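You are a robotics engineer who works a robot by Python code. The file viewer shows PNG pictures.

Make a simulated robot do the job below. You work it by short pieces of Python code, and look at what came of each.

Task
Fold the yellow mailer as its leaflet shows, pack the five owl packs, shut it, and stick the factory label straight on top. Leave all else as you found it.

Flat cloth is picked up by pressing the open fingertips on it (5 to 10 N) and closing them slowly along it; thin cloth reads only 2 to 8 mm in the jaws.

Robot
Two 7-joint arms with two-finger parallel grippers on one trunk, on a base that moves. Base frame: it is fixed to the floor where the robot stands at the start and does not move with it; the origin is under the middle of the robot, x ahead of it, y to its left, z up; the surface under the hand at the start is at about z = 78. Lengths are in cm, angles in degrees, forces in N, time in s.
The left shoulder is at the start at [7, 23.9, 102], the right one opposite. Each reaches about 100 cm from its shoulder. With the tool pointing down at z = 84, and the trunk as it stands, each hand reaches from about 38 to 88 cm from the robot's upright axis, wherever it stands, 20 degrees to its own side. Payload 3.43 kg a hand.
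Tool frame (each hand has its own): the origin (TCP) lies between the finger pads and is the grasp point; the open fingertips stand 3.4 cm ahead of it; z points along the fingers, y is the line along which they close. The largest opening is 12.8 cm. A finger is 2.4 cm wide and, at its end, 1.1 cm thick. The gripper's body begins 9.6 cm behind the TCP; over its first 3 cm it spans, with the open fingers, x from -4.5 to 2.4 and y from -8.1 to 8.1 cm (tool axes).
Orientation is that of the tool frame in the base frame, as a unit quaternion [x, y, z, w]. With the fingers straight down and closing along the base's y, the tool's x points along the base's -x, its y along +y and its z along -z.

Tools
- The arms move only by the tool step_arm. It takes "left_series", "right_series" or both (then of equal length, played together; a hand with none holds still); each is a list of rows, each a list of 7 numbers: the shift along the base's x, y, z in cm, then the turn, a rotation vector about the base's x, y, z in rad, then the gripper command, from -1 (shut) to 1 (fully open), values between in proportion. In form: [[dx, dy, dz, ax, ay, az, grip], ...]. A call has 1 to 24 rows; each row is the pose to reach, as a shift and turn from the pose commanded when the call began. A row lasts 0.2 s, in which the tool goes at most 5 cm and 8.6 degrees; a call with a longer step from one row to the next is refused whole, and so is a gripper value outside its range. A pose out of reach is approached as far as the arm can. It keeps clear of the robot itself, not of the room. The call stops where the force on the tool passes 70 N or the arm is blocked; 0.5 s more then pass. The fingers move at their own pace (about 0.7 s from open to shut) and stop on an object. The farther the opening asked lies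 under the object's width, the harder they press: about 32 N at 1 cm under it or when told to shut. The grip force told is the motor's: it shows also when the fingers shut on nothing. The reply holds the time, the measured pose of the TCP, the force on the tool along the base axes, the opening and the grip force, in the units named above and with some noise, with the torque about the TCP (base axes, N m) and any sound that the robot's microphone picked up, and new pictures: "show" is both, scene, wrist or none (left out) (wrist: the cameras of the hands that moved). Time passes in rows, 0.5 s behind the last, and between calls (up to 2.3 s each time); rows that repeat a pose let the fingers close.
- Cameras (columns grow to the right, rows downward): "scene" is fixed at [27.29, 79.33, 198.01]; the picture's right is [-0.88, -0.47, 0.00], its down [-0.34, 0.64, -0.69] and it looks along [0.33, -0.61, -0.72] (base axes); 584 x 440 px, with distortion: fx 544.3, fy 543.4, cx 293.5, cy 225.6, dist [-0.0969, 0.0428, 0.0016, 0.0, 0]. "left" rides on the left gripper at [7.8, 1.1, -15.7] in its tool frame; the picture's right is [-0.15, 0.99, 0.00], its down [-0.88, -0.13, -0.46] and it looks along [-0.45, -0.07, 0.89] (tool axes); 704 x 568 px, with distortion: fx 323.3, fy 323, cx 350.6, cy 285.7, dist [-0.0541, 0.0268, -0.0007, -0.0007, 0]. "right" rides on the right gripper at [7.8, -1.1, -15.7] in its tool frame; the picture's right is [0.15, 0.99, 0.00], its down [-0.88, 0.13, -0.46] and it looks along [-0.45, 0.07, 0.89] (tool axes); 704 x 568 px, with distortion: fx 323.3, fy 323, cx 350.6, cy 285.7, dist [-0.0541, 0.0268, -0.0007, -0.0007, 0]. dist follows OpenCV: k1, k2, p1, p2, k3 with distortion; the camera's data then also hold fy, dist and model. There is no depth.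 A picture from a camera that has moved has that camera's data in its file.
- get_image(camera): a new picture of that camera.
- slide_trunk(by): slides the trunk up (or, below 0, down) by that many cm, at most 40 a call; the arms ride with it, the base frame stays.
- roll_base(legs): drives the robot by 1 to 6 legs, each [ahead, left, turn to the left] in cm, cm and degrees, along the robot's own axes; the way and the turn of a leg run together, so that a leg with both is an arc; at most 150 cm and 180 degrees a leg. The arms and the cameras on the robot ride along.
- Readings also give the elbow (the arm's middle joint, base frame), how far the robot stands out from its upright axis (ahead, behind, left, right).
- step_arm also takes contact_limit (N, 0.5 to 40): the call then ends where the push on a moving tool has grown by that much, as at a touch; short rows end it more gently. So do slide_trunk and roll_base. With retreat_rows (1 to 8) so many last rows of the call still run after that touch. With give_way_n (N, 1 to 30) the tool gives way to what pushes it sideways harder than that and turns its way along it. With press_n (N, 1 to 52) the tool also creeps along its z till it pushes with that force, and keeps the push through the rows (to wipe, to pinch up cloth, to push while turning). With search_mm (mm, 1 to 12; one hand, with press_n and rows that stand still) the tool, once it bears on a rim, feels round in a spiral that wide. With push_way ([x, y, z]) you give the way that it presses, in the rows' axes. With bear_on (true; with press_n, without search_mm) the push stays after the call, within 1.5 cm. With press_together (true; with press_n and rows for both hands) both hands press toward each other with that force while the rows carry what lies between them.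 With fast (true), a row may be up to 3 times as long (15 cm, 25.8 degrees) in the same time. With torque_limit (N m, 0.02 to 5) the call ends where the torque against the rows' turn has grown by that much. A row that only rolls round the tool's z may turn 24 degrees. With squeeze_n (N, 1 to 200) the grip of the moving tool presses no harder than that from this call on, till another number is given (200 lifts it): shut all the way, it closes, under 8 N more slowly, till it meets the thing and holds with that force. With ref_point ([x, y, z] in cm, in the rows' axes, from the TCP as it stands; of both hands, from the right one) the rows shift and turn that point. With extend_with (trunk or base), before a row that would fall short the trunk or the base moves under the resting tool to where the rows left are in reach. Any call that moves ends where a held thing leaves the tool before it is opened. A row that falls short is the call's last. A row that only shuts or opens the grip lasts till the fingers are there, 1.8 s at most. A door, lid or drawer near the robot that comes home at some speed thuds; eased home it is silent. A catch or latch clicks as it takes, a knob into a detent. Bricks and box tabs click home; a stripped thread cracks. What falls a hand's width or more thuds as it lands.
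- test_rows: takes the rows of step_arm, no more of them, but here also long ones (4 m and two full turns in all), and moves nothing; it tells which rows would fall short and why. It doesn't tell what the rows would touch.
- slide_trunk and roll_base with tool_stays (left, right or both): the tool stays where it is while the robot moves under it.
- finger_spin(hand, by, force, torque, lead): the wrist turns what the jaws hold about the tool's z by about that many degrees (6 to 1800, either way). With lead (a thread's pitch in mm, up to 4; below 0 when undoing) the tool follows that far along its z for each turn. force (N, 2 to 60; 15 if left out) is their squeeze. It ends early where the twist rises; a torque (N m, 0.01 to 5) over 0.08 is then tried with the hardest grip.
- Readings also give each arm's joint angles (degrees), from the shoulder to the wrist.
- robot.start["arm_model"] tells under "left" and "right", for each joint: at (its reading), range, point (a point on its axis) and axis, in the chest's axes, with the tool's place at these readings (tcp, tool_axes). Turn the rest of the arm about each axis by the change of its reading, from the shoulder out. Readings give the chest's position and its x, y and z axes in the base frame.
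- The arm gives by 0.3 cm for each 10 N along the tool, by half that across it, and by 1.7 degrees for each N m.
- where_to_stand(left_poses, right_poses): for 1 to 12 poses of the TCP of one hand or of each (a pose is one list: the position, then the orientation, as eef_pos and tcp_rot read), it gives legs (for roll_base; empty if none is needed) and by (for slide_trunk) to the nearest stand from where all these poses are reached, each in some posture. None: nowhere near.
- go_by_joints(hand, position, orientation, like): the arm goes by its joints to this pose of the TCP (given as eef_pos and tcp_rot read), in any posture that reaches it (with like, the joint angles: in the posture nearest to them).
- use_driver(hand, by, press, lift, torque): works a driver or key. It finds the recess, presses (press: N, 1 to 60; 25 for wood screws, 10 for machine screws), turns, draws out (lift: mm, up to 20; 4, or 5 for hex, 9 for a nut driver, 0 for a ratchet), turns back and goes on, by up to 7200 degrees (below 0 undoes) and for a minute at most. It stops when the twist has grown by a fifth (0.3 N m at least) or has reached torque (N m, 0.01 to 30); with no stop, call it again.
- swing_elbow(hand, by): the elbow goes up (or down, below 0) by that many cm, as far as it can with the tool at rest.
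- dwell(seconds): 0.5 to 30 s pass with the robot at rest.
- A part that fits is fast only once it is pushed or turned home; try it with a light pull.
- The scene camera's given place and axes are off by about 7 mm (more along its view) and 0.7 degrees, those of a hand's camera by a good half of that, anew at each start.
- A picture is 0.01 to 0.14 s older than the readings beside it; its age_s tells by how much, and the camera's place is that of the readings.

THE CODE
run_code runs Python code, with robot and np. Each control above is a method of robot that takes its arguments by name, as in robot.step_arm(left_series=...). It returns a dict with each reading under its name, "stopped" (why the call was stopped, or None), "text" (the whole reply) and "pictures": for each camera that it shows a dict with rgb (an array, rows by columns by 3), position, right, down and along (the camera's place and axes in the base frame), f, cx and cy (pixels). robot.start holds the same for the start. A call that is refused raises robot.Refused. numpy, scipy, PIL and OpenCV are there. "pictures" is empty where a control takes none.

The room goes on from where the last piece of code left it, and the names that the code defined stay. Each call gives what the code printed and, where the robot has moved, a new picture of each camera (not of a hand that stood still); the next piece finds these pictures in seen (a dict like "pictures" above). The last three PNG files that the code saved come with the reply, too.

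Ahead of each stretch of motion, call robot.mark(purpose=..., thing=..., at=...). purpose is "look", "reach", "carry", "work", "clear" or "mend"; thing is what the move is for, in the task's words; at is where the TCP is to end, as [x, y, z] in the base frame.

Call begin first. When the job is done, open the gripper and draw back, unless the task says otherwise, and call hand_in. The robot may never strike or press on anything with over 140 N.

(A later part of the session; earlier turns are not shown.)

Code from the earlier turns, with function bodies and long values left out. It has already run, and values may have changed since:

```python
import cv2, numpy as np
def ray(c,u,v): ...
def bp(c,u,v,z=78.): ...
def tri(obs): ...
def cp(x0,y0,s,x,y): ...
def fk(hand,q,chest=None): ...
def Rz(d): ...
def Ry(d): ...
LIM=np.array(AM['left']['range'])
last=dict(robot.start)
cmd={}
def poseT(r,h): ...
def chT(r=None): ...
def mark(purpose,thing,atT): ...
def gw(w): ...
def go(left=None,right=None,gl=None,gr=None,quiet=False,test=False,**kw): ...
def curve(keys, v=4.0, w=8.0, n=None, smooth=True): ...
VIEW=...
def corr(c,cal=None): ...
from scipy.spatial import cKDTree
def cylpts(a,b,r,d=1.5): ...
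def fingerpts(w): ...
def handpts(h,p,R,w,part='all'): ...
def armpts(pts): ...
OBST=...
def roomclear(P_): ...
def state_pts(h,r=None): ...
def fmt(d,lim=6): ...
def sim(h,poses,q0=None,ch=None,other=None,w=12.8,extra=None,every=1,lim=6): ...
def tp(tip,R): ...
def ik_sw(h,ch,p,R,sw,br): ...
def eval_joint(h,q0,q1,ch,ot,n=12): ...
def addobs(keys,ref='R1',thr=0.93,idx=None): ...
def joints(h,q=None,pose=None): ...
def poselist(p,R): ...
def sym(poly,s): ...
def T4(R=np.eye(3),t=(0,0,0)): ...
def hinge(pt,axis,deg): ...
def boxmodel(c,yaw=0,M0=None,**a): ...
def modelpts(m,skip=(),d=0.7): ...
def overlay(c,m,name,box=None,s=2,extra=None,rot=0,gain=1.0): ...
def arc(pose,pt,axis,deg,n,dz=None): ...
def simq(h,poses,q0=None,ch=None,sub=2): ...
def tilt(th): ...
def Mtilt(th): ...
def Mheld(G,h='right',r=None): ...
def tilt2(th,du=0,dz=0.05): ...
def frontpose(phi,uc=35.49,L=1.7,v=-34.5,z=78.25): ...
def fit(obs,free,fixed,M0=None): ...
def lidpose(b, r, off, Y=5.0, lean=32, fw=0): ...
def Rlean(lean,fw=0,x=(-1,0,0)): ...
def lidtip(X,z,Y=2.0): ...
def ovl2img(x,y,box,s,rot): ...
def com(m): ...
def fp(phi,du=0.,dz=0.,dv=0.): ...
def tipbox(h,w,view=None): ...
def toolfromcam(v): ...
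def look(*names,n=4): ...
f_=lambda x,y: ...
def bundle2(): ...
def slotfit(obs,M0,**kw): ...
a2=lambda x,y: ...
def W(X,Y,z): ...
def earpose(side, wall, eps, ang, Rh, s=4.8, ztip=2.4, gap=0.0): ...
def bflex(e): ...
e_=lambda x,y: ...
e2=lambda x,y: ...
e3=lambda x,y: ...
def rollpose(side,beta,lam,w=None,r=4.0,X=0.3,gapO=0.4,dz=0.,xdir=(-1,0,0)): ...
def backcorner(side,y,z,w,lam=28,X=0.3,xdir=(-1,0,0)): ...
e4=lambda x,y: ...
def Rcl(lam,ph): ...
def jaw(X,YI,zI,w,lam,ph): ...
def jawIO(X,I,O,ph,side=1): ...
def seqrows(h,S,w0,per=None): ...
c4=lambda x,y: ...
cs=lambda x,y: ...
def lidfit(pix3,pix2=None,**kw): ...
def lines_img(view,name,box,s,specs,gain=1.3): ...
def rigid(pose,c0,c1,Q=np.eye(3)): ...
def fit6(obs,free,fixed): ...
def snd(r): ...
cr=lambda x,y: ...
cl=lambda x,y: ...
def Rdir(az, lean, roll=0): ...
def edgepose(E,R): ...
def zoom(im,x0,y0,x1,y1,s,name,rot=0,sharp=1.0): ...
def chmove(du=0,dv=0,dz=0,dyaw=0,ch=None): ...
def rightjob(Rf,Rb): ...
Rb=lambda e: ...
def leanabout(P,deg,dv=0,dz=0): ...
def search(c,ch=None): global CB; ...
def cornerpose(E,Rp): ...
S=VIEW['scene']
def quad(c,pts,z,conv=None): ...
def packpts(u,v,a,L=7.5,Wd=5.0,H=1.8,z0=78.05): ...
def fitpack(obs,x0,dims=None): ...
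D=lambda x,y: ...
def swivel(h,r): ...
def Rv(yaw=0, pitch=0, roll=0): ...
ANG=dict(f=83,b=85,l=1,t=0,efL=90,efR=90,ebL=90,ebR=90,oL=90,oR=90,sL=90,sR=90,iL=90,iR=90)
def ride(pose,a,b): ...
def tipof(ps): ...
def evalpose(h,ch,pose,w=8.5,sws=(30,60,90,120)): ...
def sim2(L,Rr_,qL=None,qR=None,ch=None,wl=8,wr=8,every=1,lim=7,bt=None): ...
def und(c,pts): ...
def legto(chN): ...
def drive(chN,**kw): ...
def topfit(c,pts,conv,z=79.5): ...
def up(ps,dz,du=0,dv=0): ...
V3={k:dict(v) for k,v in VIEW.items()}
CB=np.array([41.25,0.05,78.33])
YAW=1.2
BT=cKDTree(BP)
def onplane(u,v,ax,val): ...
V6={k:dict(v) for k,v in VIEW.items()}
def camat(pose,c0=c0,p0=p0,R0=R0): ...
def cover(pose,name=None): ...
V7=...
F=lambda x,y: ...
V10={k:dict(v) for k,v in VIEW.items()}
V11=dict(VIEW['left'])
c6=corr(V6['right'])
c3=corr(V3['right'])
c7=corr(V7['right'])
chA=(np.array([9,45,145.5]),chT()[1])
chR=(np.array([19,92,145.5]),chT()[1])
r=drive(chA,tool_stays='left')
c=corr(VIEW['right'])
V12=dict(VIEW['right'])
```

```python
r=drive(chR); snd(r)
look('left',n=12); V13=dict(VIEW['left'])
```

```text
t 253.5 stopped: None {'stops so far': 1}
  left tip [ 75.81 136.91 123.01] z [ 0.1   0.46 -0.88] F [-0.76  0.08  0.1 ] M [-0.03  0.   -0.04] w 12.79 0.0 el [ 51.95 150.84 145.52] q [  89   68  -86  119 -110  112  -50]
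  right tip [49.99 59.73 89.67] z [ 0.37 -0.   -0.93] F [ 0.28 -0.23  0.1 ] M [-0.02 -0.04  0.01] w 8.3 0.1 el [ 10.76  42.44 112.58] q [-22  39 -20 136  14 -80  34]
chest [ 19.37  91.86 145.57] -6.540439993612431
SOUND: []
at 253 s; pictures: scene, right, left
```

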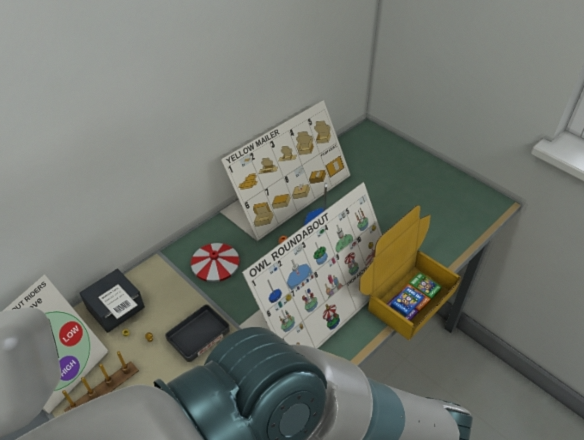

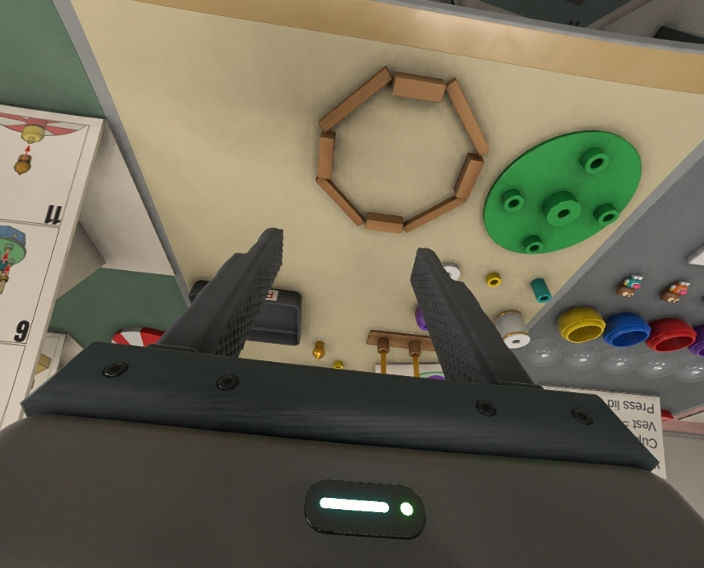

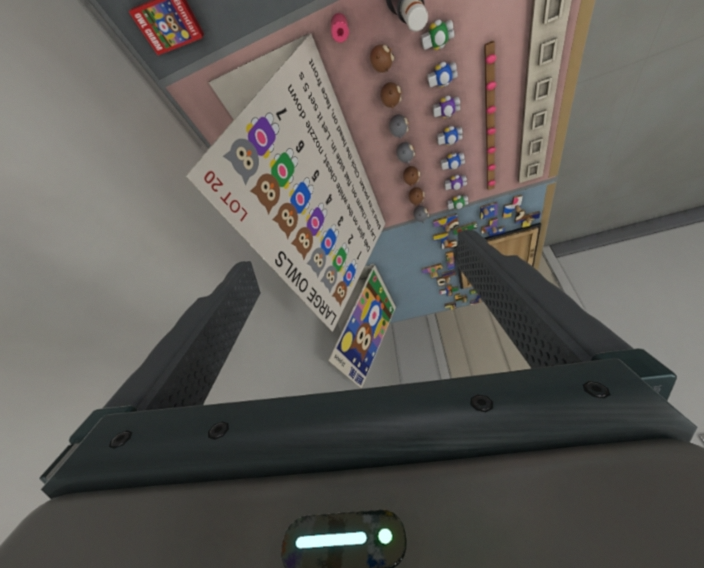

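```python
zoom(V13['rgb'],115,0,215,70,10,'a.png',sharp=0.6)
Lc=corr(V13); L11=corr(V11)
print('lo top right',tri([(Lc,186,179),(L11,*F(816,180))]),'bottom right',bp(Lc,311,33,78.2),'foot',bp(Lc,209,83,78.2),'top left',bp(Lc,333,331,104))
print('wall',bp(Lc,150,70,78.1),bp(Lc,98,2,78.1))
```

```text
lo top right (array([ 94.05, 136.94, 104.79]), [np.float64(0.1275284405970296), np.float64(0.12752844059705046)]) bottom right [ 79.07 136.81  78.2 ] foot [ 97.29 136.9   78.2 ] top left [ 94.15 179.46 104.  ]
wall [104.45 132.04  78.1 ] [104.19 123.65  78.1 ]
at 253 s; pictures: a.png
```

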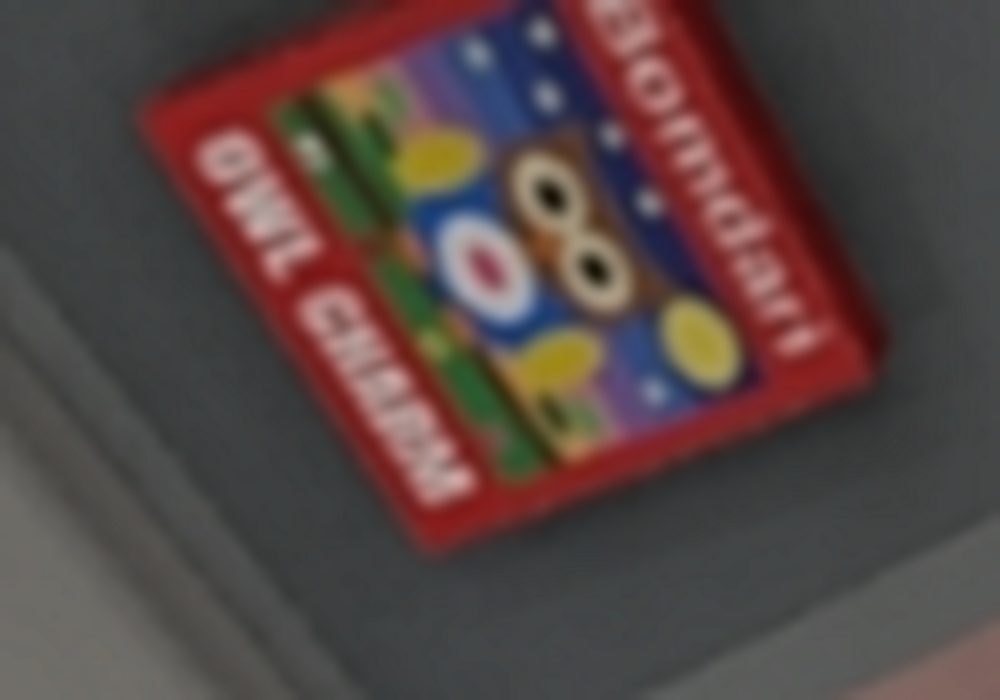

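```python
P=quad(Lc,[(133,112),(430,558),(872,378)],79.5,lambda x,y:cp(115,0,10,x,y))
cR=(P[0]+P[2])/2; aR=np.degrees(np.arctan2(*(P[1]-P[2])[[1,0]])); print(cR,aR, np.degrees(np.arctan2(*(P[1]-P[0])[[1,0]]))-90)
def panel(a,b,c_,d=0.7):
    a,b,c_=map(lambda x:np.array(x,float),(a,b,c_)); return np.array([a+s*(b-a)+t*(c_-a) for s in np.linspace(0,1,int(np.linalg.norm(b-a)/d)+2) for t in np.linspace(0,1,int(np.linalg.norm(c_-a)/d)+2)])
OBST['workcard']=cKDTree(np.concatenate([panel([87.4,99,78.1],[87.2,123.1,78.1],[94.2,99,90.6]),panel([87.4,99,78.3],[87.2,123.1,78.3],[97.6,99,78.3])]))
OBST['largeowls']=cKDTree(np.concatenate([panel([79.1,136.9,78.1],[79.1,180,78.1],[94.1,136.9,104.8]),panel([79.1,136.9,78.3],[79.1,180,78.3],[97.3,136.9,78.3])]))
OBST['glue']=cKDTree(cylpts(np.array([65.2,137.4,78]),np.array([65.2,137.4,89]),2.2,0.8))
OBST['riders']=cKDTree(panel([85,67.5,78.1],[80.5,88,78.1],[99,70.5,104]))
for pi in (15,25,35,45):
    for ya in (aR,):
        print(pi,evalpose('left',chT(),tp([cR[0],cR[1],78.8],Rv(ya,pi)),w=7,sws=(30,60,90,120)))
        H=handpts('left',*tp([cR[0],cR[1],78.8],Rv(ya,pi)),7); print('   ',fmt(roomclear(H),8))
```

```text
[[100.64, 125.5], [101.1, 130.74], [93.64, 131.28]] c [ 98.46 129.17  79.5 ] L [5.26 7.48 9.08] ang [ 85.  175.8 -39.5]
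[ 97.14 128.39  79.5 ] -4.182230701228116 -5.009108795246917
15 d 75 hand workcard 0.9 | 30:q6 55 largeowls 4.6 | 60:q6 50 largeowls 4.3 | 90:q6 43 largeowls 4.1 | 120:q6 36 largeowls 4.1
    {'table': 0.4, 'back': 7.4, 'workcard': 0.2, 'largeowls': 1.6}
25 d 72 hand workcard 1.2 | 30:q6 49 largeowls 6.8 | 60:q6 42 largeowls 6.3 | 90:q6 33 largeowls 6.0 | 120:q6 22 largeowls 5.9
    {'table': 0.2, 'back': 7.4, 'workcard': 0.2, 'largeowls': 1.4}
35 d 71 hand largeowls 1.3 | 30:q6 39 largeowls 8.9 | 60:q6 32 largeowls 8.3 | 90:q6 22 largeowls 7.8 | 120:q6 12 largeowls 7.6
    {'table': 0.1, 'back': 7.5, 'workcard': 0.3, 'largeowls': 1.3}
45 d 70 hand largeowls 1.2 | 30:q6 27 glue 8.1 | 60:q6 19 glue 8.5 | 90:q6 13 largeowls 9.3 | 120:q6 13 largeowls 8.8
    {'table': -0.1, 'back': 7.7, 'workcard': 0.4, 'largeowls': 1.2, 'glue': 7.1}
at 253 s; pictures: none, as the robot has not moved
```

```python
GR=tp([97.2,128.45,78.95],Rv(-4.5,32)); preR=(GR[0]-15*GR[1][:,2]+[0,0,1.0],GR[1])
L11r=curve([cmd['left'],tp([81,131,108],Rv(30,30)),preR],v=4.2,w=8); print(len(L11r))
qL,qR=sim2(L11r+curve([preR,GR],n=5),None,wl=list(np.interp(range(30),[0,10],[12.8,6.4])),every=2)
t=go(left=L11r+curve([preR,GR],n=5),test=True)
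```

```text
12
0  L tip [ 76.  136.3 122. ] el [ 52. 151. 145.] q [  88   68  -87  120 -112  110  -52]  {}
   pair 41.1
2  L tip [ 77.2 134.  117.8] el [ 52. 151. 144.] q [  84   68  -90  124 -120  101  -61]  {}
   pair 41.0
4  L tip [ 79.1 132.2 112.9] el [ 51. 151. 142.] q [  80   68  -94  124 -129   90  -71]  {}
   pair 40.9
6  L tip [ 81.2 130.9 107.5] el [ 51. 151. 140.] q [  75   68  -97  121 -137   77  -82]  {}
   pair 40.9
8  L tip [ 84.3 129.9 101.3] el [ 51. 151. 138.] q [  71   67 -101  112 -143   61  -94]  {}
   pair 40.7
10  L tip [ 88.2 129.2  94.5] el [ 53. 149. 136.] q [  67   62 -104   99 -144   42 -107]  {'workcard': 6.9, 'largeowls': 3.3}
   pair 40.4
12  L tip [ 90.3 129.   90.8] el [ 55. 147. 134.] q [  65   58 -106   90 -143   35 -112]  {'workcard': 3.4, 'largeowls': 2.9}
   pair 40.0
14  L tip [ 94.2 128.7  84.1] el [ 58. 142. 130.] q [  61   49 -107   72 -140   26 -114]  {'table': 5.5, 'workcard': 0.9, 'largeowls': 1.4}
   pair 39.0
16  L tip [ 97.2 128.4  79. ] el [ 61. 136. 127.] q [  59   39 -113   54 -128   16 -121]  {'table': 0.3, 'workcard': 0.6, 'largeowls': 1.3}
   pair 38.3
test: every row is in reach
at 253 s; pictures: scene
```

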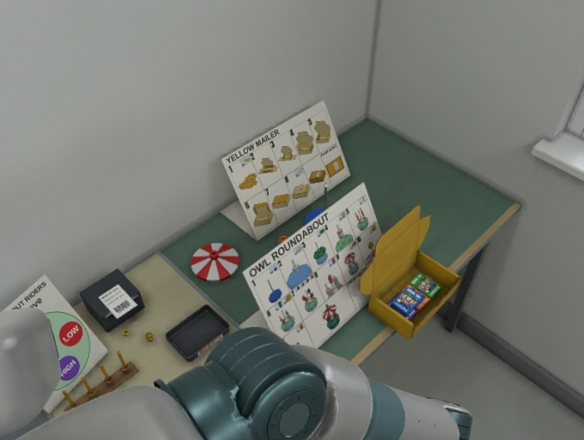

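```python
mark('reach','red owl pack',GR[0])
r=go(left=L11r,gl=[gw(w) for w in np.interp(range(12),[0,9],[12.8,6.4])],show='none'); snd(r)
look('left',n=10); V14=dict(VIEW['left'])
zoom(V14['rgb'],200,120,500,400,4,'a.png',sharp=0.5)
```

```text
t 257.1 stopped: None {"left joints allow a turn about the tool's z of": [100.0, -360.0], 'stops so far': 1}
  left tip [ 89.34 129.07  92.66] z [ 0.53 -0.04 -0.85] F [-0.44  0.39 -0.6 ] M [ 0.03 -0.01 -0.02] w 6.46 0.2 el [ 53.79 148.04 135.31] q [  66   61 -105   95 -144   37 -111]
  right tip [50.08 59.51 89.64] z [ 0.37 -0.   -0.93] F [-0.53  0.36  0.4 ] M [0.01 0.01 0.03] w 8.3 0.1 el [ 10.67  42.16 112.86] q [-22  39 -20 136  14 -80  34]
SOUND: []
at 257 s; pictures: scene, left, a.png
```

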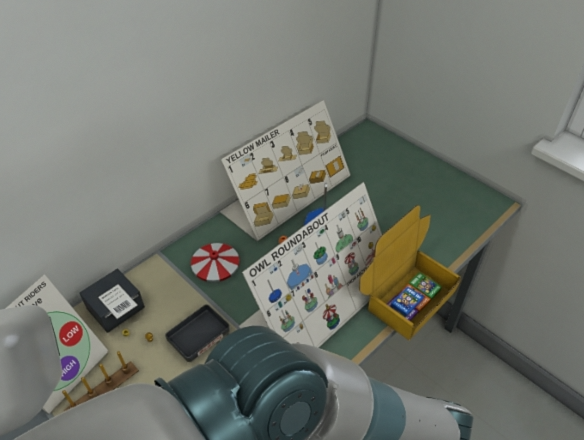

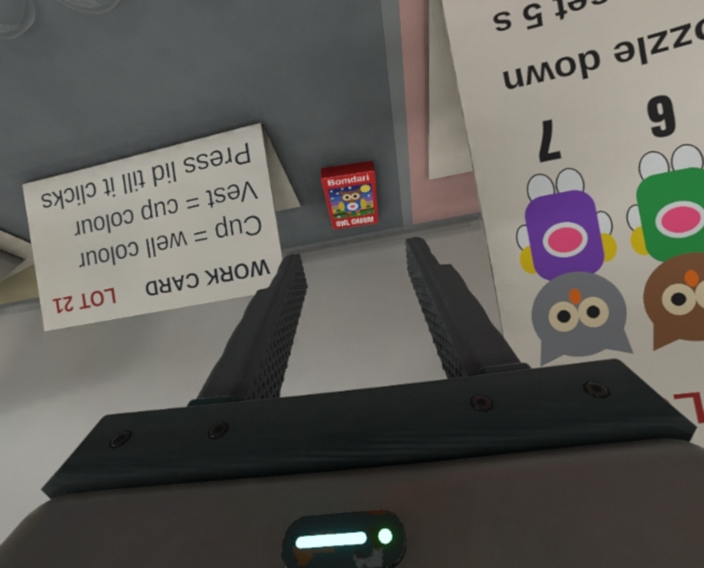

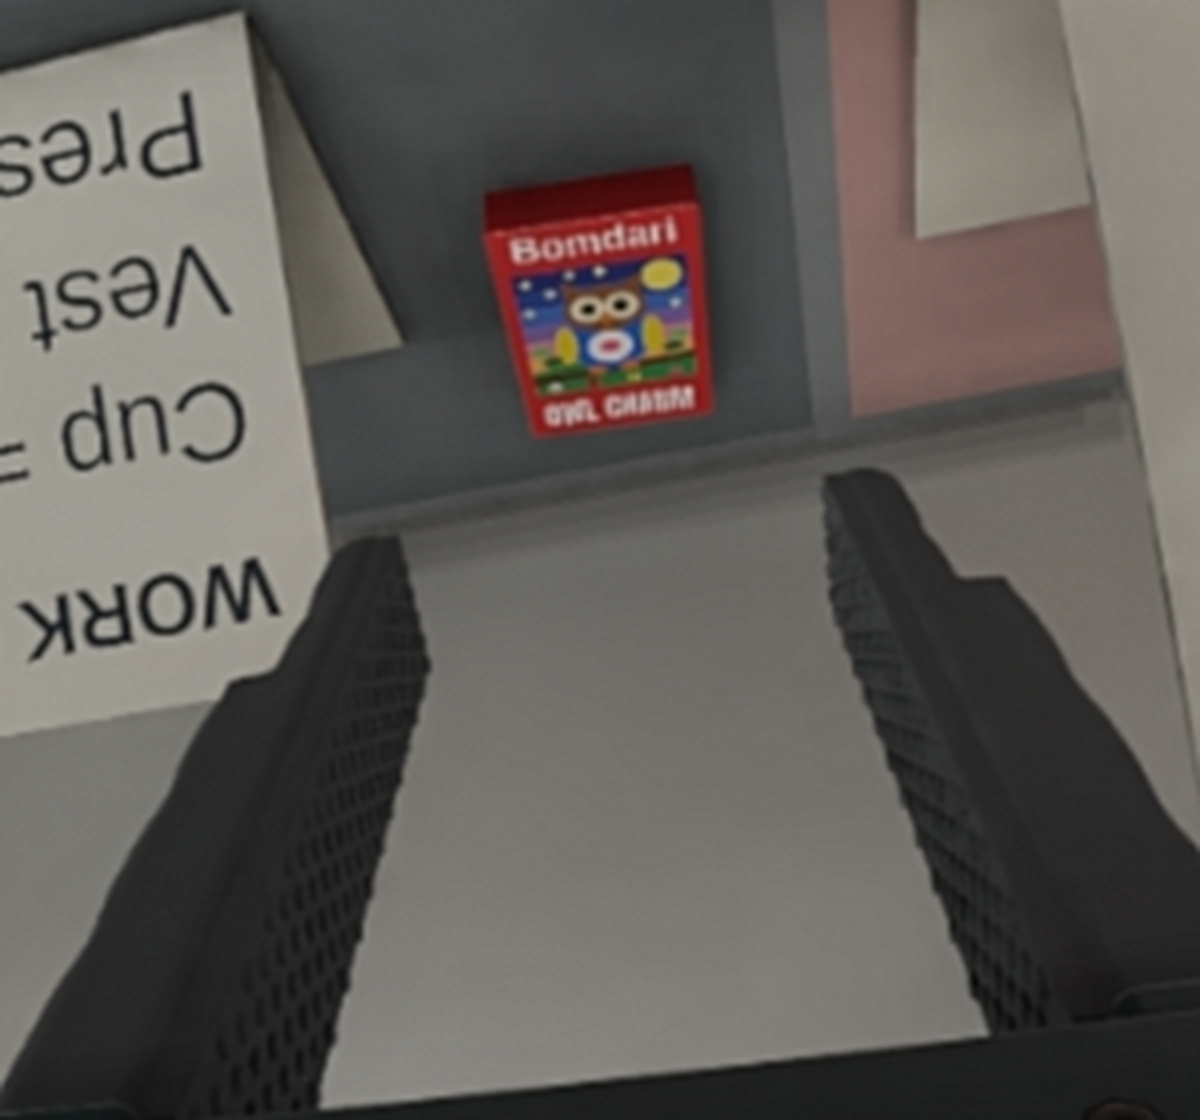

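```python
Lc=corr(V14); C4=lambda x,y:cp(200,120,4,x,y)
r_=topfit(Lc,[(485,232),(699,203),(713,412),(534,437)],C4)
print('wc bottom',bp(Lc,*C4(245,12),78.3),bp(Lc,24,184,78.3),'foot',bp(Lc,*C4(403,345),78.3),'lo foot',bp(Lc,*C4(916,238),78.3),bp(Lc,*C4(917,20),78.3))
print('wc top right',tri([(Lc,44,331),(L11,*F(1027,508))]))
def onpanel(c,u,v,a,sl):
    d=ray(c,u,v); o=c['position']; n=np.array([1,0,-sl]); return o+d*((np.array(a)-o)@n)/(d@n)
print('wc edge',[onpanel(Lc,*C4(x,y),[87.1,0,78.2],0.55).round(2) for x,y in [(245,12),(302,365),(332,550)]], onpanel(Lc,44,331,[87.1,0,78.2],0.55))
print('lo edge',[onpanel(Lc,x,y,[79.1,0,78.1],0.562).round(2) for x,y in [(442,0),(464,120),(480,212),(499,318),(506,365)]])
```

```text
[[93.18, 126.08], [93.67, 131.2], [101.07, 130.56], [100.67, 125.4]] c [ 97.15 128.31  79.5 ] L [5.14 7.43 5.18 7.52] ang [ 84.5  -4.9 -94.5 174.8]
  centre [ 97.15 128.31  79.5 ] yaw -5.0
wc bottom [ 87.24 122.59  78.3 ] [87.3  98.47 78.3 ] foot [ 97.31 122.6   78.3 ] lo foot [ 97.25 136.57  78.3 ] [ 90.97 136.59  78.3 ]
wc top right (array([93.99, 98.91, 90.87]), [np.float64(0.07618546830165372), np.float64(0.07618546830164888)])
wc edge [array([ 87.2 , 122.61,  78.37]), array([ 90.88, 122.7 ,  85.07]), array([ 92.75, 122.74,  88.47])] [94.01 98.77 90.77]
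lo edge [array([ 81.04, 136.65,  81.54]), array([ 84.53, 136.6 ,  87.76]), array([ 87.11, 136.52,  92.35]), array([ 90.  , 136.53,  97.49]), array([ 91.26, 136.48,  99.74])]
at 257 s; pictures: none, as the robot has not moved
```

```python
GR=tp([96.75,128.35,79.0],Rv(-4.8,32)); e=poseT(last,'left')[0]-cmd['left'][0]; print(e)
L12=curve([cmd['left'],(GR[0]-7*GR[1][:,2],GR[1]),GR],v=2.4)
mark('reach','red owl pack',GR[0])
r=go(left=L12+[GR],gl=[gw(6.4)]*len(L12)+[-1],squeeze_n=18,show='none'); snd(r)
```

```text
[ 0.04  0.   -0.02]
t 260.5 stopped: None {"left joints allow a turn about the tool's z of": [110.0, -360.0], 'stops so far': 1}
  left tip [ 96.89 128.36  78.96] z [ 0.53 -0.05 -0.85] F [-0.05  0.51 -0.9 ] M [-0.02  0.03  0.03] w 5.02 18.4 el [ 60.7  136.67 126.87] q [  59   40 -111   56 -130   16 -121]
  right tip [50.07 59.49 89.63] z [ 0.37 -0.   -0.93] F [-0.32 -0.31 -0.1 ] M [ 0.02 -0.02  0.  ] w 8.3 0.1 el [ 10.67  42.16 112.86] q [-22  39 -20 136  14 -80  34]
SOUND: []
at 261 s; pictures: scene, left
```

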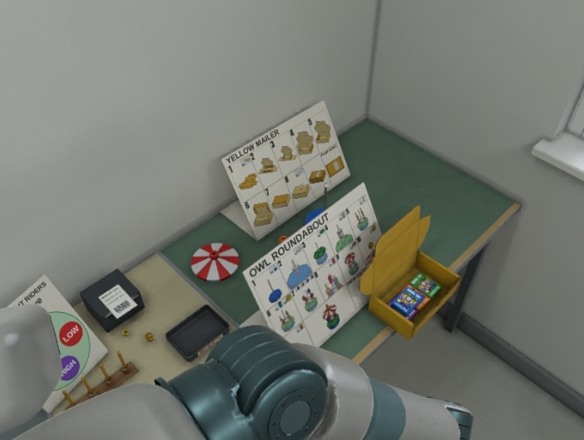

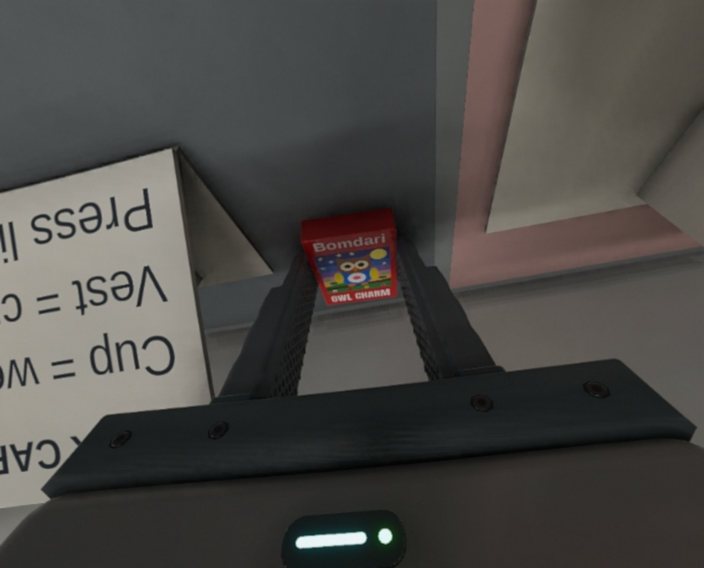

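```python
zR=tipof(poseT(last,'left'))[2]
look('scene',n=16); S2=dict(VIEW['scene'])
overlay(V12,boxmodel(CB,YAW,**ANG),'a.png',box=(0,30,420,420),s=3,gain=1.4)
overlay(S2,boxmodel(CB,YAW,**ANG),'b.png',box=(345,195,475,345),s=7)
c=corr(V12)
topfit(c,[(181,147),(283,162),(283,211),(197,203)],None,z=81.4)
```

```text
[[38.85, -0.81], [38.92, 6.92], [43.55, 6.82], [43.92, -0.71]] c [41.31  3.06 81.4 ] L [7.73 4.63 7.54 5.07] ang [  89.5   -1.3  -87.2 -178.9]
  centre [41.31  3.06 81.4 ] yaw -89.3
at 261 s; pictures: a.png, b.png
```

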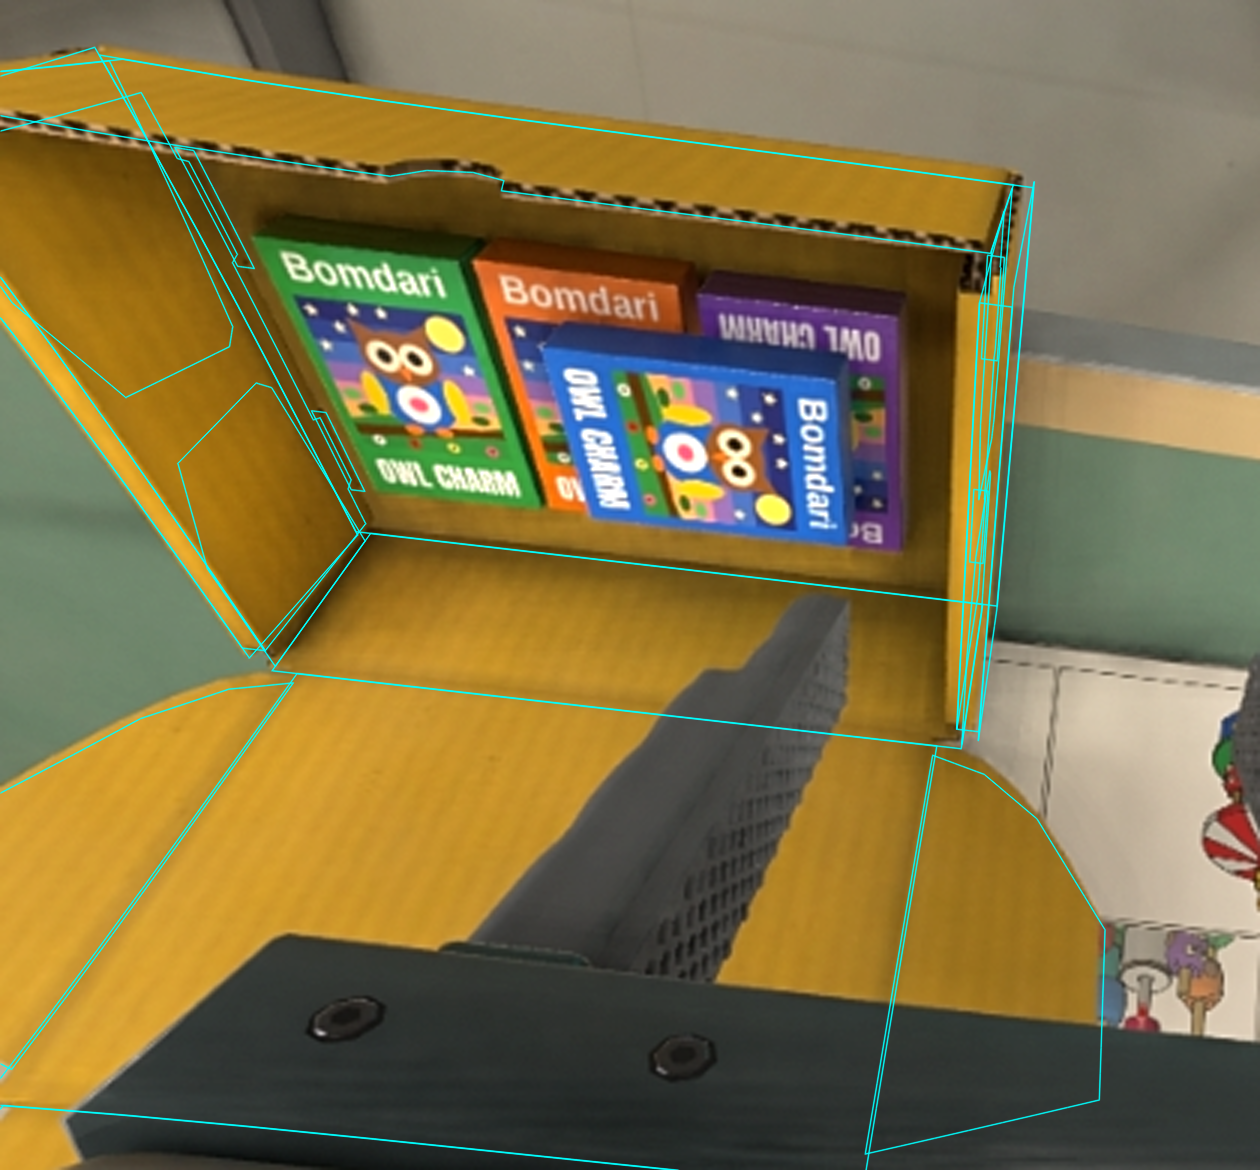

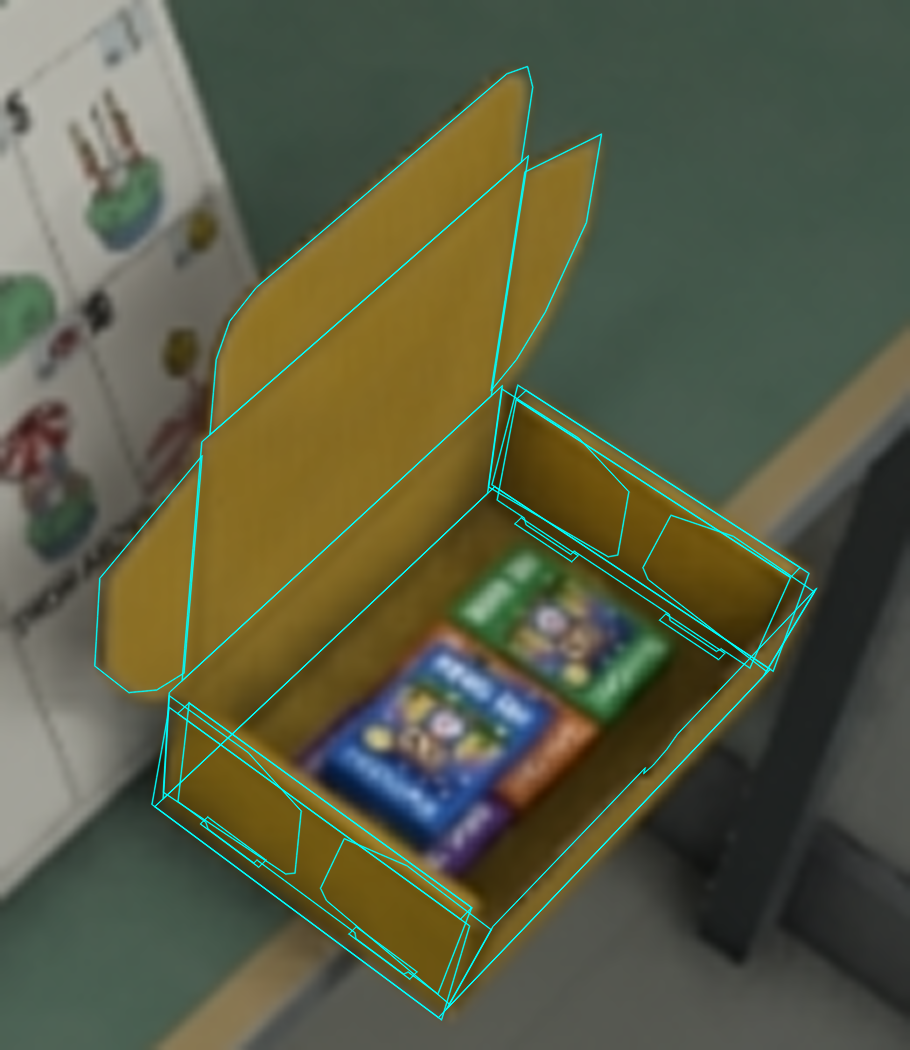

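```python
cd=lambda a:np.cos(np.radians(a)); sd=lambda a:np.sin(np.radians(a))
HX,HZ=6.9,6.27
def lidM(al,hx=None):
    # lid frame: columns (x into the box, Y, s along the lid); origin on the hinge
    es=np.array([-cd(al),0,sd(al)]); n=np.array([-sd(al),0,-cd(al)])
    return W(HX if hx is None else hx,0,HZ),Rz(YAW)@np.stack([n,[0,1,0],es],1)
def lidpose(al,x,Y,s,lean,hx=None):
    # tip centre in the lid frame; jaws along the lid's normal; lean>0: top to the left
    o,M=lidM(al,hx); return tp(o+M@np.array([x,Y,s],float),Rz(YAW)@Ry(al-90)@Rv(90,-lean))
def flappose(al,side,d,w,a=4.2,sc=7.0,lean=35,gap=0.):
    xp=a*sd(d)-(0.15+gap)*cd(d)-np.interp(d,[70,110],[1.1,0]); Yc=9.67+a*cd(d)+(0.15+gap)*sd(d)
    return lidpose(al,xp-w/2,side*(Yc+1.2*cd(lean)),sc-1.2*sd(lean),side*lean)
def xpad(d,a=4.2): return a*sd(d)-0.15*cd(d)-np.interp(d,[70,110],[1.1,0])
def tuckpose(al,t,th,w,Y=-2.,a=3.8,gap=0.):
    o,M=lidM(al); dirn=np.array([sd(t),0,cd(t)]); m=np.array([-cd(t),0,sd(t)])
    PA=o+M@(np.array([0,Y,12.94])+a*dirn+(0.15+gap)*m)
    R=Rz(YAW)@Ry(-th)@Rv(90,0); j=Rz(YAW)@np.array([-cd(th),0,-sd(th)])
    ph=t-al-th       # tuck's slope against the fingertip's end face
    if ph<0: PA=PA-1.1*j
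    return tp(PA-w/2*j,R)
def wtouch(al,t,th,a=3.8):
    o,M=lidM(al); j=M.T@Rz(YAW)@np.array([-cd(th),0,-sd(th)]); x=a*sd(t)-0.15*cd(t); w=(x+0.15)/j[0]
    return w,12.94+a*cd(t)+0.15*sd(t)-w*j[2]
for al,th in ((40,0),(40,10),(40,20),(22,28),(22,10)): print(al,th,np.round(wtouch(al,104,th),2))
def plan():
    S_=[]
    U1=lidpose(90,0,-3,10,0); 
    S_.append(('U1',None,[lidpose(90,-1.2,-3,20,0),U1]))
    S_.append(('U2',[flappose(90,1,0,0.5,sc=14,gap=1)]+[flappose(90,1,d,max(0.5,xpad(d)+1.1)) for d in (0,30,60,90,120,150,176)],None))
    S_.append(('U3',None,[lidpose(90,0,-13,13,-10),flappose(90,-1,0,0,sc=8.7,lean=20,gap=1)]+[flappose(90,-1,d,0,sc=8.7,lean=20) for d in (30,60,105)]))
    S_.append(('U4',[flappose(al,1,176,0.5) for al in (75,60,50,40)],[flappose(al,-1,105,0,sc=8.7,lean=20) for al in (75,60,50,40)]))
    S_.append(('U5',None,[lidpose(40,3,-14,13,-15),tuckpose(40,0,22,4,Y=-10,gap=2)]+[tuckpose(40,t,th,5) for t,th in ((0,22),(35,20),(70,15),(104,10))]))
    S_.append(('U7',None,[tuckpose(22,104,25,5),tp(W(-4,-2,6.5),Rv(90+YAW,0))]))
    return S_
BPf=modelpts(boxmodel(CB,YAW,**ANG),skip=('lid','tuck','dL','dR')); BTf=cKDTree(BPf)
def simplan(ch,qL,qR,S_):
    for nm,L,R_ in S_:
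        o=''
        for h,ps in (('left',L),('right',R_)):
            if not ps: continue
            q0=qL if h=='left' else qR; els,qs,es=simq(h,ps,q0,ch,sub=6)
            mg=np.minimum(qs-LIM[:,0],LIM[:,1]-qs).min(0); j=mg.argmin()
            o+=f" {h[0]}: q {np.round(qs[-1]).astype(int)} margin q{j+1} {mg[j]:.0f} err {es.max():.1f} el {np.round(els[-1])} minv {els[:,1].min():.0f}"
            if h=='left': qL=qs[-1]
            else: qR=qs[-1]
        A=[np.concatenate([handpts(h,*fk(h,q,ch)[:2],4),armpts(fk(h,q,ch)[2])]) for h,q in (('left',qL),('right',qR))]
        print('  ',nm,o,'pair %.1f'%cKDTree(A[0][::2]).query(A[1][::2])[0].min(),fmt(roomclear(np.concatenate(A)),5))
PR=tp([41.3,-4.7,zR+0.45+1.45+0.05],Rv(YAW,32))
for c in [(-2,4,-6.5),(-8,4,-6.5),(-8,2,0),(-12,4,-6.5)]:
    ch=(np.array([c[0],c[1],145.5]),Rz(c[2])); print(c)
    Lc_=ride(tp([36,-4.7,92],Rv(0,32)),ch,chT()); Rc_=ride(tp([40,-26,98],Rv(60,15)),ch,chT())
    qL=simq('left',curve([cmd['left'],(GR[0]-15*GR[1][:,2],GR[1]),Lc_],n=20),sub=1)[1][-1]; qR=simq('right',curve([cmd['right'],Rc_],n=10),sub=1)[1][-1]
    simplan(ch,qL,qR,[('red',[PR,up(PR,8),tp([42,22,96],Rv(70,-10))],[tp([40,-26,98],Rv(60,15))])]+plan())
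```

```text
40 0 [6.03 7.55]
40 10 [5.06 8.92]
40 20 [4.47 9.93]
22 28 [5.06 8.92]
22 10 [7.31 5.97]
(-2, 4, -6.5)
   red  l: q [  75   53 -113  123 -113   58  -28] margin q5 12 err 0.0 el [ 38.  56. 137.] minv 17 r: q [ 18  49 -35 124  56 -89 -17] margin q4 20 err 0.0 el [ 10. -53. 118.] minv -53 pair 37.6 {'wall': -3.2}
   U1  r: q [  43   14  -66   99   46 -103  -28] margin q6 1 err 0.0 el [ 31. -31. 116.] minv -31 pair 13.4 {}
   U2  l: q [  61   43 -103  105 -109   31  -20] margin q4 34 err 0.0 el [ 39.  51. 129.] minv 51 pair 7.2 {'owlleaf': 4.4}
   U3  r: q [ 32  32 -54 108  58 -85 -41] margin q6 18 err 0.0 el [ 21. -43. 114.] minv -45 pair 14.3 {'owlleaf': 4.4}
   U4  l: q [ -19   20  -25  116 -163   32  -73] margin q5 1 err 0.0 el [ -2.  41. 106.] minv 41 r: q [ -6  37 -50 117 -12 -37 -35] margin q4 21 err 0.0 el [ -2. -44. 110.] minv -46 pair 14.4 {'sill': 1.4}
   U5  r: q [  15   10  -53  115   12 -109  -41] margin q6 2 err 0.0 el [ 14. -27. 105.] minv -46 pair 6.7 {}
   U7  r: q [  15    9  -51  105   18 -107  -43] margin q6 8 err 0.0 el [ 15. -26. 105.] minv -30 pair 6.3 {}
(-8, 4, -6.5)
   red  l: q [  77   50 -112  113 -105   57  -38] margin q5 13 err 0.0 el [ 33.  55. 138.] minv 19 r: q [ 25  44 -36 115  57 -91 -21] margin q6 24 err 0.0 el [  9. -50. 118.] minv -50 pair 37.6 {'wall': -1.0}
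   U1  r: q [  47   11  -63   87   46 -101  -36] margin q6 4 err 0.0 el [ 27. -29. 118.] minv -29 pair 13.4 {}
   U2  l: q [  64   40 -104   94  -93   31  -35] margin q3 42 err 0.0 el [ 35.  49. 130.] minv 49 pair 7.2 {'owlleaf': 4.4}
   U3  r: q [ 36  27 -51  97  59 -86 -47] margin q6 19 err 0.0 el [ 18. -40. 115.] minv -42 pair 14.3 {'owlleaf': 4.4}
   U4  l: q [  -9   24  -30  110 -164   32  -65] margin q5 0 err 0.0 el [ -0.  43. 106.] minv 43 r: q [  0  33 -48 112  -3 -37 -43] margin q4 28 err 0.0 el [ -4. -42. 109.] minv -44 pair 14.3 {'sill': 1.9}
   U5  r: q [  21    8  -51  107   15 -106  -43] margin q6 6 err 0.0 el [ 13. -26. 106.] minv -45 pair 6.7 {}
   U7  r: q [  21    7  -50   96   21 -104  -46] margin q6 11 err 0.0 el [ 13. -25. 106.] minv -29 pair 6.3 {}
(-8, 2, 0)
   red  l: q [  75   45 -107  109 -102   60  -44] margin q5 11 err 0.0 el [ 30.  54. 136.] minv 20 r: q [ 19  49 -32 120  57 -88 -16] margin q4 24 err 0.0 el [ 11. -53. 119.] minv -53 pair 37.6 {'wall': -3.9}
   U1  r: q [  45   15  -61   92   46 -102  -31] margin q6 3 err 0.0 el [ 29. -31. 117.] minv -31 pair 13.4 {}
   U2  l: q [ 62  34 -99  89 -89  37 -43] margin q3 47 err 0.0 el [ 31.  48. 128.] minv 48 pair 7.2 {'owlleaf': 4.4}
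   U3  r: q [ 32  32 -48 102  58 -85 -43] margin q6 19 err 0.0 el [ 20. -42. 115.] minv -44 pair 14.3 {'owlleaf': 4.4}
   U4  l: q [  -1   27  -40  108 -163   31  -61] margin q5 0 err 0.0 el [  1.  44. 107.] minv 44 r: q [ -5  35 -45 114 -10 -39 -35] margin q4 25 err 0.0 el [ -2. -44. 109.] minv -46 pair 14.3 {'sill': 0.5}
   U5  r: q [  18   10  -47  110   14 -107  -40] margin q6 4 err 0.0 el [ 14. -27. 106.] minv -47 pair 6.7 {}
   U7  r: q [  19    9  -46   99   20 -105  -42] margin q6 10 err 0.0 el [ 15. -26. 106.] minv -30 pair 6.3 {}
(-12, 4, -6.5)
   red  l: q [  61   50  -86  106 -106   71  -47] margin q5 7 err 0.0 el [ 27.  55. 131.] minv 24 r: q [ 30  40 -37 108  57 -91 -24] margin q6 24 err 0.0 el [  8. -49. 118.] minv -49 pair 37.6 {'wall': 0.6}
   U1  r: q [ 50   8 -63  78  47 -98 -40] margin q6 7 err 0.0 el [ 25. -27. 119.] minv -28 pair 13.4 {}
   U2  l: q [ 50  38 -79  87 -96  47 -45] margin q4 53 err 0.0 el [ 28.  47. 123.] minv 47 pair 7.2 {'owlleaf': 4.4}
   U3  r: q [ 39  24 -51  89  60 -86 -52] margin q6 20 err 0.0 el [ 17. -38. 116.] minv -40 pair 14.3 {'owlleaf': 4.4}
   U4  l: q [  -2   26  -34  106 -164   31  -59] margin q5 0 err 0.0 el [  1.  44. 106.] minv 44 r: q [  4  31 -48 108   3 -37 -46] margin q4 33 err 0.0 el [ -5. -41. 108.] minv -43 pair 14.3 {'sill': 2.6}
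   U5  r: q [  25    7  -50  100   18 -103  -45] margin q6 9 err 0.0 el [ 12. -26. 108.] minv -44 pair 6.7 {}
   U7  r: q [  26    5  -49   89   23 -102  -47] margin q6 13 err 0.0 el [ 12. -24. 108.] minv -28 pair 6.3 {}
at 261 s; pictures: none, as the robot has not moved
```

```python
Rw=tp([41,-22,97],Rv(60,3))
for c in [(-4,12,-6.5),(-6,14,-14),(-8,12,-10),(-4,16,-18)]:
    ch=(np.array([c[0],c[1],145.5]),Rz(c[2])); print(c)
    Lc_=ride(tp([36,-4.7,92],Rv(0,32)),ch,chT()); Rc_=ride(Rw,ch,chT())
    qL=simq('left',curve([cmd['left'],(GR[0]-15*GR[1][:,2],GR[1]),Lc_],n=20),sub=1)[1][-1]; qR=simq('right',curve([cmd['right'],Rc_],n=10),sub=1)[1][-1]
    simplan(ch,qL,qR,[('red',[PR,up(PR,8),tp([42,22,96],Rv(70,-10))],[Rw])]+plan())
```

```text
(-4, 12, -6.5)
   red  l: q [  72   42 -107  118 -112   63  -23] margin q2 10 err 0.0 el [ 40.  58. 134.] minv 19 r: q [  26   44  -38  115   53 -101  -20] margin q6 14 err 0.0 el [ 13. -42. 118.] minv -42 pair 30.7 {}
   U1  r: q [  41   21  -58  100   46 -104  -38] margin q6 1 err 0.0 el [ 27. -28. 116.] minv -28 pair 13.4 {}
   U2  l: q [  58   34  -97   99 -112   37  -16] margin q4 38 err 0.0 el [ 39.  52. 125.] minv 52 pair 7.2 {'owlleaf': 4.4}
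   U3  r: q [ 29  36 -45 104  62 -87 -52] margin q6 18 err 0.0 el [ 17. -38. 115.] minv -39 pair 14.3 {'owlleaf': 4.4}
   U4  l: q [ -17    3  -21  111 -164   38  -87] margin q5 0 err 0.0 el [ -4.  37. 104.] minv 37 r: q [-11  40 -36 114   8 -29 -53] margin q4 24 err 0.0 el [ -7. -38. 112.] minv -41 pair 14.3 {}
   U5  r: q [  14   17  -44  117   17 -107  -48] margin q6 6 err 0.0 el [ 11. -24. 106.] minv -40 pair 6.7 {}
   U7  r: q [  14   15  -44  107   22 -106  -50] margin q6 9 err 0.0 el [ 12. -23. 106.] minv -27 pair 6.3 {}
(-6, 14, -14)
   red  l: q [  59   50  -90  120 -115   71  -25] margin q5 13 err 0.0 el [ 39.  59. 130.] minv 21 r: q [  35   36  -44  105   52 -102  -27] margin q6 13 err 0.0 el [ 11. -39. 117.] minv -39 pair 30.7 {}
   U1  r: q [  46   13  -61   90   46 -101  -45] margin q6 4 err 0.0 el [ 23. -25. 117.] minv -26 pair 13.4 {}
   U2  l: q [  48   39  -82  100 -115   44  -18] margin q4 36 err 0.0 el [ 38.  53. 122.] minv 53 pair 7.2 {'owlleaf': 4.4}
   U3  r: q [ 36  28 -49  94  62 -89 -59] margin q6 18 err 0.0 el [ 14. -34. 115.] minv -35 pair 14.3 {'owlleaf': 4.4}
   U4  l: q [ -19   -1  -13  111 -164   38  -89] margin q5 0 err 0.0 el [ -4.  37. 104.] minv 37 r: q [  0  38 -42 109  20 -30 -65] margin q4 31 err 0.0 el [ -9. -35. 110.] minv -37 pair 14.3 {}
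   U5  r: q [  20   13  -48  110   19 -104  -52] margin q6 9 err 0.0 el [  9. -22. 107.] minv -37 pair 6.7 {}
   U7  r: q [  21   12  -48   99   24 -104  -54] margin q6 11 err 0.0 el [ 10. -21. 107.] minv -24 pair 6.3 {}
(-8, 12, -10)
   red  l: q [  57   47  -84  114 -113   74  -33] margin q5 10 err 0.0 el [ 34.  58. 128.] minv 23 r: q [  34   37  -42  106   52 -102  -25] margin q6 13 err 0.0 el [ 12. -40. 117.] minv -40 pair 30.7 {}
   U1  r: q [  46   14  -60   88   46 -101  -43] margin q6 4 err 0.0 el [ 24. -26. 117.] minv -26 pair 13.4 {}
   U2  l: q [  46   35  -76   94 -110   48  -28] margin q4 43 err 0.0 el [ 33.  52. 121.] minv 52 pair 7.2 {'owlleaf': 4.4}
   U3  r: q [ 35  29 -47  94  62 -88 -57] margin q6 18 err 0.0 el [ 15. -35. 115.] minv -36 pair 14.3 {'owlleaf': 4.4}
   U4  l: q [ -13    5  -19  109 -164   38  -83] margin q5 0 err 0.0 el [ -4.  39. 103.] minv 39 r: q [ -1  37 -40 109  16 -31 -60] margin q4 31 err 0.0 el [ -8. -37. 110.] minv -39 pair 14.3 {}
   U5  r: q [  20   13  -46  109   19 -104  -50] margin q6 9 err 0.0 el [ 10. -23. 107.] minv -39 pair 6.7 {}
   U7  r: q [  21   12  -46   98   24 -104  -53] margin q6 11 err 0.0 el [ 10. -22. 107.] minv -26 pair 6.3 {}
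(-4, 16, -18)
   red  l: q [  47   51  -77  124 -120   78  -21] margin q5 9 err 0.0 el [ 40.  60. 126.] minv 23 r: q [  36   35  -45  105   52 -102  -30] margin q6 13 err 0.0 el [ 10. -37. 117.] minv -37 pair 30.7 {}
   U1  r: q [  46   13  -63   91   46 -102  -46] margin q6 3 err 0.0 el [ 23. -25. 117.] minv -25 pair 13.4 {}
   U2  l: q [  37   40  -69  105 -123   50  -15] margin q4 31 err 0.0 el [ 38.  54. 119.] minv 54 pair 7.2 {'owlleaf': 4.4}
   U3  r: q [ 37  27 -50  93  62 -89 -62] margin q6 18 err 0.0 el [ 14. -33. 115.] minv -34 pair 14.3 {'owlleaf': 4.4}
   U4  l: q [ -23   -8   -8  113 -163   38  -97] margin q5 0 err 0.0 el [ -5.  35. 105.] minv 33 r: q [  2  39 -44 109  26 -29 -71] margin q4 32 err 0.0 el [-10. -34. 111.] minv -36 pair 14.3 {}
   U5  r: q [  20   14  -49  111   20 -104  -54] margin q6 10 err 0.0 el [  8. -21. 107.] minv -35 pair 6.7 {}
   U7  r: q [  20   12  -50  100   24 -104  -57] margin q6 11 err 0.0 el [  9. -20. 107.] minv -23 pair 6.3 {}
at 261 s; pictures: none, as the robot has not moved
```

```python
chC=(np.array([-6,14,145.5]),Rz(-13)); ch0=chT()
Lride=ride(tp([33.5,-2,91.5],Rv(0,32)),chC,ch0); print(tipof(Lride))
ax=GR[1][:,2]
Lk=[cmd['left'],(GR[0]-5*ax,GR[1]),(GR[0]-14*ax,GR[1]),tp([79,124,95],Rv(-3,32)),tp([67,102,94],Rv(2,32)),Lride]
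L13=curve(Lk,v=4.2); print(len(L13))
qL,qR=sim2(L13,None,wl=5.2,every=2)
a0=np.degrees(np.arctan2(ch0[1][1,0],ch0[1][0,0]))
for f in np.linspace(0,1,11):
    ch=(ch0[0]*(1-f)+chC[0]*f,Rz(a0*(1-f)-13*f)); o=[]
    for h,q in (('left',qL),('right',qR)):
        p,R,pts,_=fk(h,q,ch); A=np.concatenate([handpts(h,p,R,6),armpts(pts)]+([packpts(*(p+3.4*R[:,2])[:2],0,z0=90.6)] if h=='left' else [])); d=roomclear(A); d['box']=BT.query(A)[0].min(); o.append((h,np.round(p),fmt(d,9)))
    print(round(f,1),o)
print(go(left=L13,test=True))
```

```text
[60.27 80.4  91.58]
19
0  L tip [ 95.5 128.5  80.9] el [ 59. 139. 128.] q [  59   44 -108   63 -136   21 -118]  {'table': 2.2, 'workcard': 1.2, 'largeowls': 1.3}
   pair 38.6
2  L tip [ 91.5 128.9  88.1] el [ 56. 145. 132.] q [  62   55 -105   84 -143   32 -113]  {'workcard': 2.1, 'largeowls': 3.2}
   pair 39.6
4  L tip [ 85.4 127.9  93.2] el [ 52. 149. 135.] q [  63   63 -102  102 -149   42 -106]  {'largeowls': 5.5}
   pair 40.5
6  L tip [ 78.6 123.7  95. ] el [ 50. 150. 135.] q [  60   65 -101  117 -158   54  -96]  {}
   pair 40.6
8  L tip [ 73.7 117.1  94.8] el [ 49. 148. 127.] q [  40   59  -81  125 -163   71  -97]  {}
   pair 39.8
10  L tip [ 70.1 109.7  94.5] el [ 65. 136. 136.] q [  78   39 -134  129 -163   76  -55] ERR0.4 {}
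   pair 38.3
12  L tip [ 67.  102.1  94. ] el [ 67. 128. 132.] q [  73   27 -129  129 -161   87  -49]  {}
   pair 30.0
14  L tip [64.2 94.4 93.3] el [ 68. 120. 128.] q [  68   16 -124  124 -155   95  -45]  {}
   pair 21.6
16  L tip [61.8 86.5 92.4] el [ 66. 111. 125.] q [  64    5 -120  116 -151   99  -44]  {}
   pair 13.1
18  L tip [60.3 80.4 91.6] el [ 64. 106. 124.] q [  61   -3 -118  108 -148  100  -44]  {}
   pair 6.6
0.0 [('left', array([59., 80., 95.]), {}), ('right', array([49., 60., 93.]), {})]
0.1 [('left', array([56., 72., 95.]), {}), ('right', array([46., 51., 93.]), {})]
0.2 [('left', array([53., 64., 95.]), {}), ('right', array([43., 43., 93.]), {})]
0.3 [('left', array([51., 56., 95.]), {}), ('right', array([40., 35., 93.]), {})]
0.4 [('left', array([48., 47., 94.]), {'owlleaf': 6.4}), ('right', array([37., 27., 93.]), {})]
0.5 [('left', array([45., 39., 94.]), {'owlleaf': 5.2}), ('right', array([34., 19., 93.]), {'box': 6.3})]
0.6 [('left', array([43., 31., 94.]), {'owlleaf': 7.5}), ('right', array([31., 11., 93.]), {'box': 5.3})]
0.7 [('left', array([40., 23., 94.]), {'box': 5.8}), ('right', array([28.,  3., 93.]), {'box': 6.1})]
0.8 [('left', array([37., 14., 94.]), {'box': 5.9}), ('right', array([25., -5., 93.]), {'box': 7.9})]
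0.9 [('left', array([34.,  6., 94.]), {'box': 6.1}), ('right', array([ 22., -13.,  93.]), {})]
1.0 [('left', array([32., -2., 94.]), {'box': 6.4}), ('right', array([ 20., -21.,  93.]), {})]
test: left hand would fall short: row 10, 11, 12 (row 10: joint 5 at its end (1 is at the shoulder); short by 2.3 cm and 1.0 degrees; another posture of the arm reaches the last pose; with extend_with the robot looks for a place from which the rows are in reach)
left hand would fall short: row 10, 11, 12 (row 10: joint 5 at its end (1 is at the shoulder); short by 2.3 cm and 1.0 degrees; another posture of the arm reaches the last pose; with extend_with the robot looks for a place from which the rows are in reach)
at 261 s; pictures: scene
```

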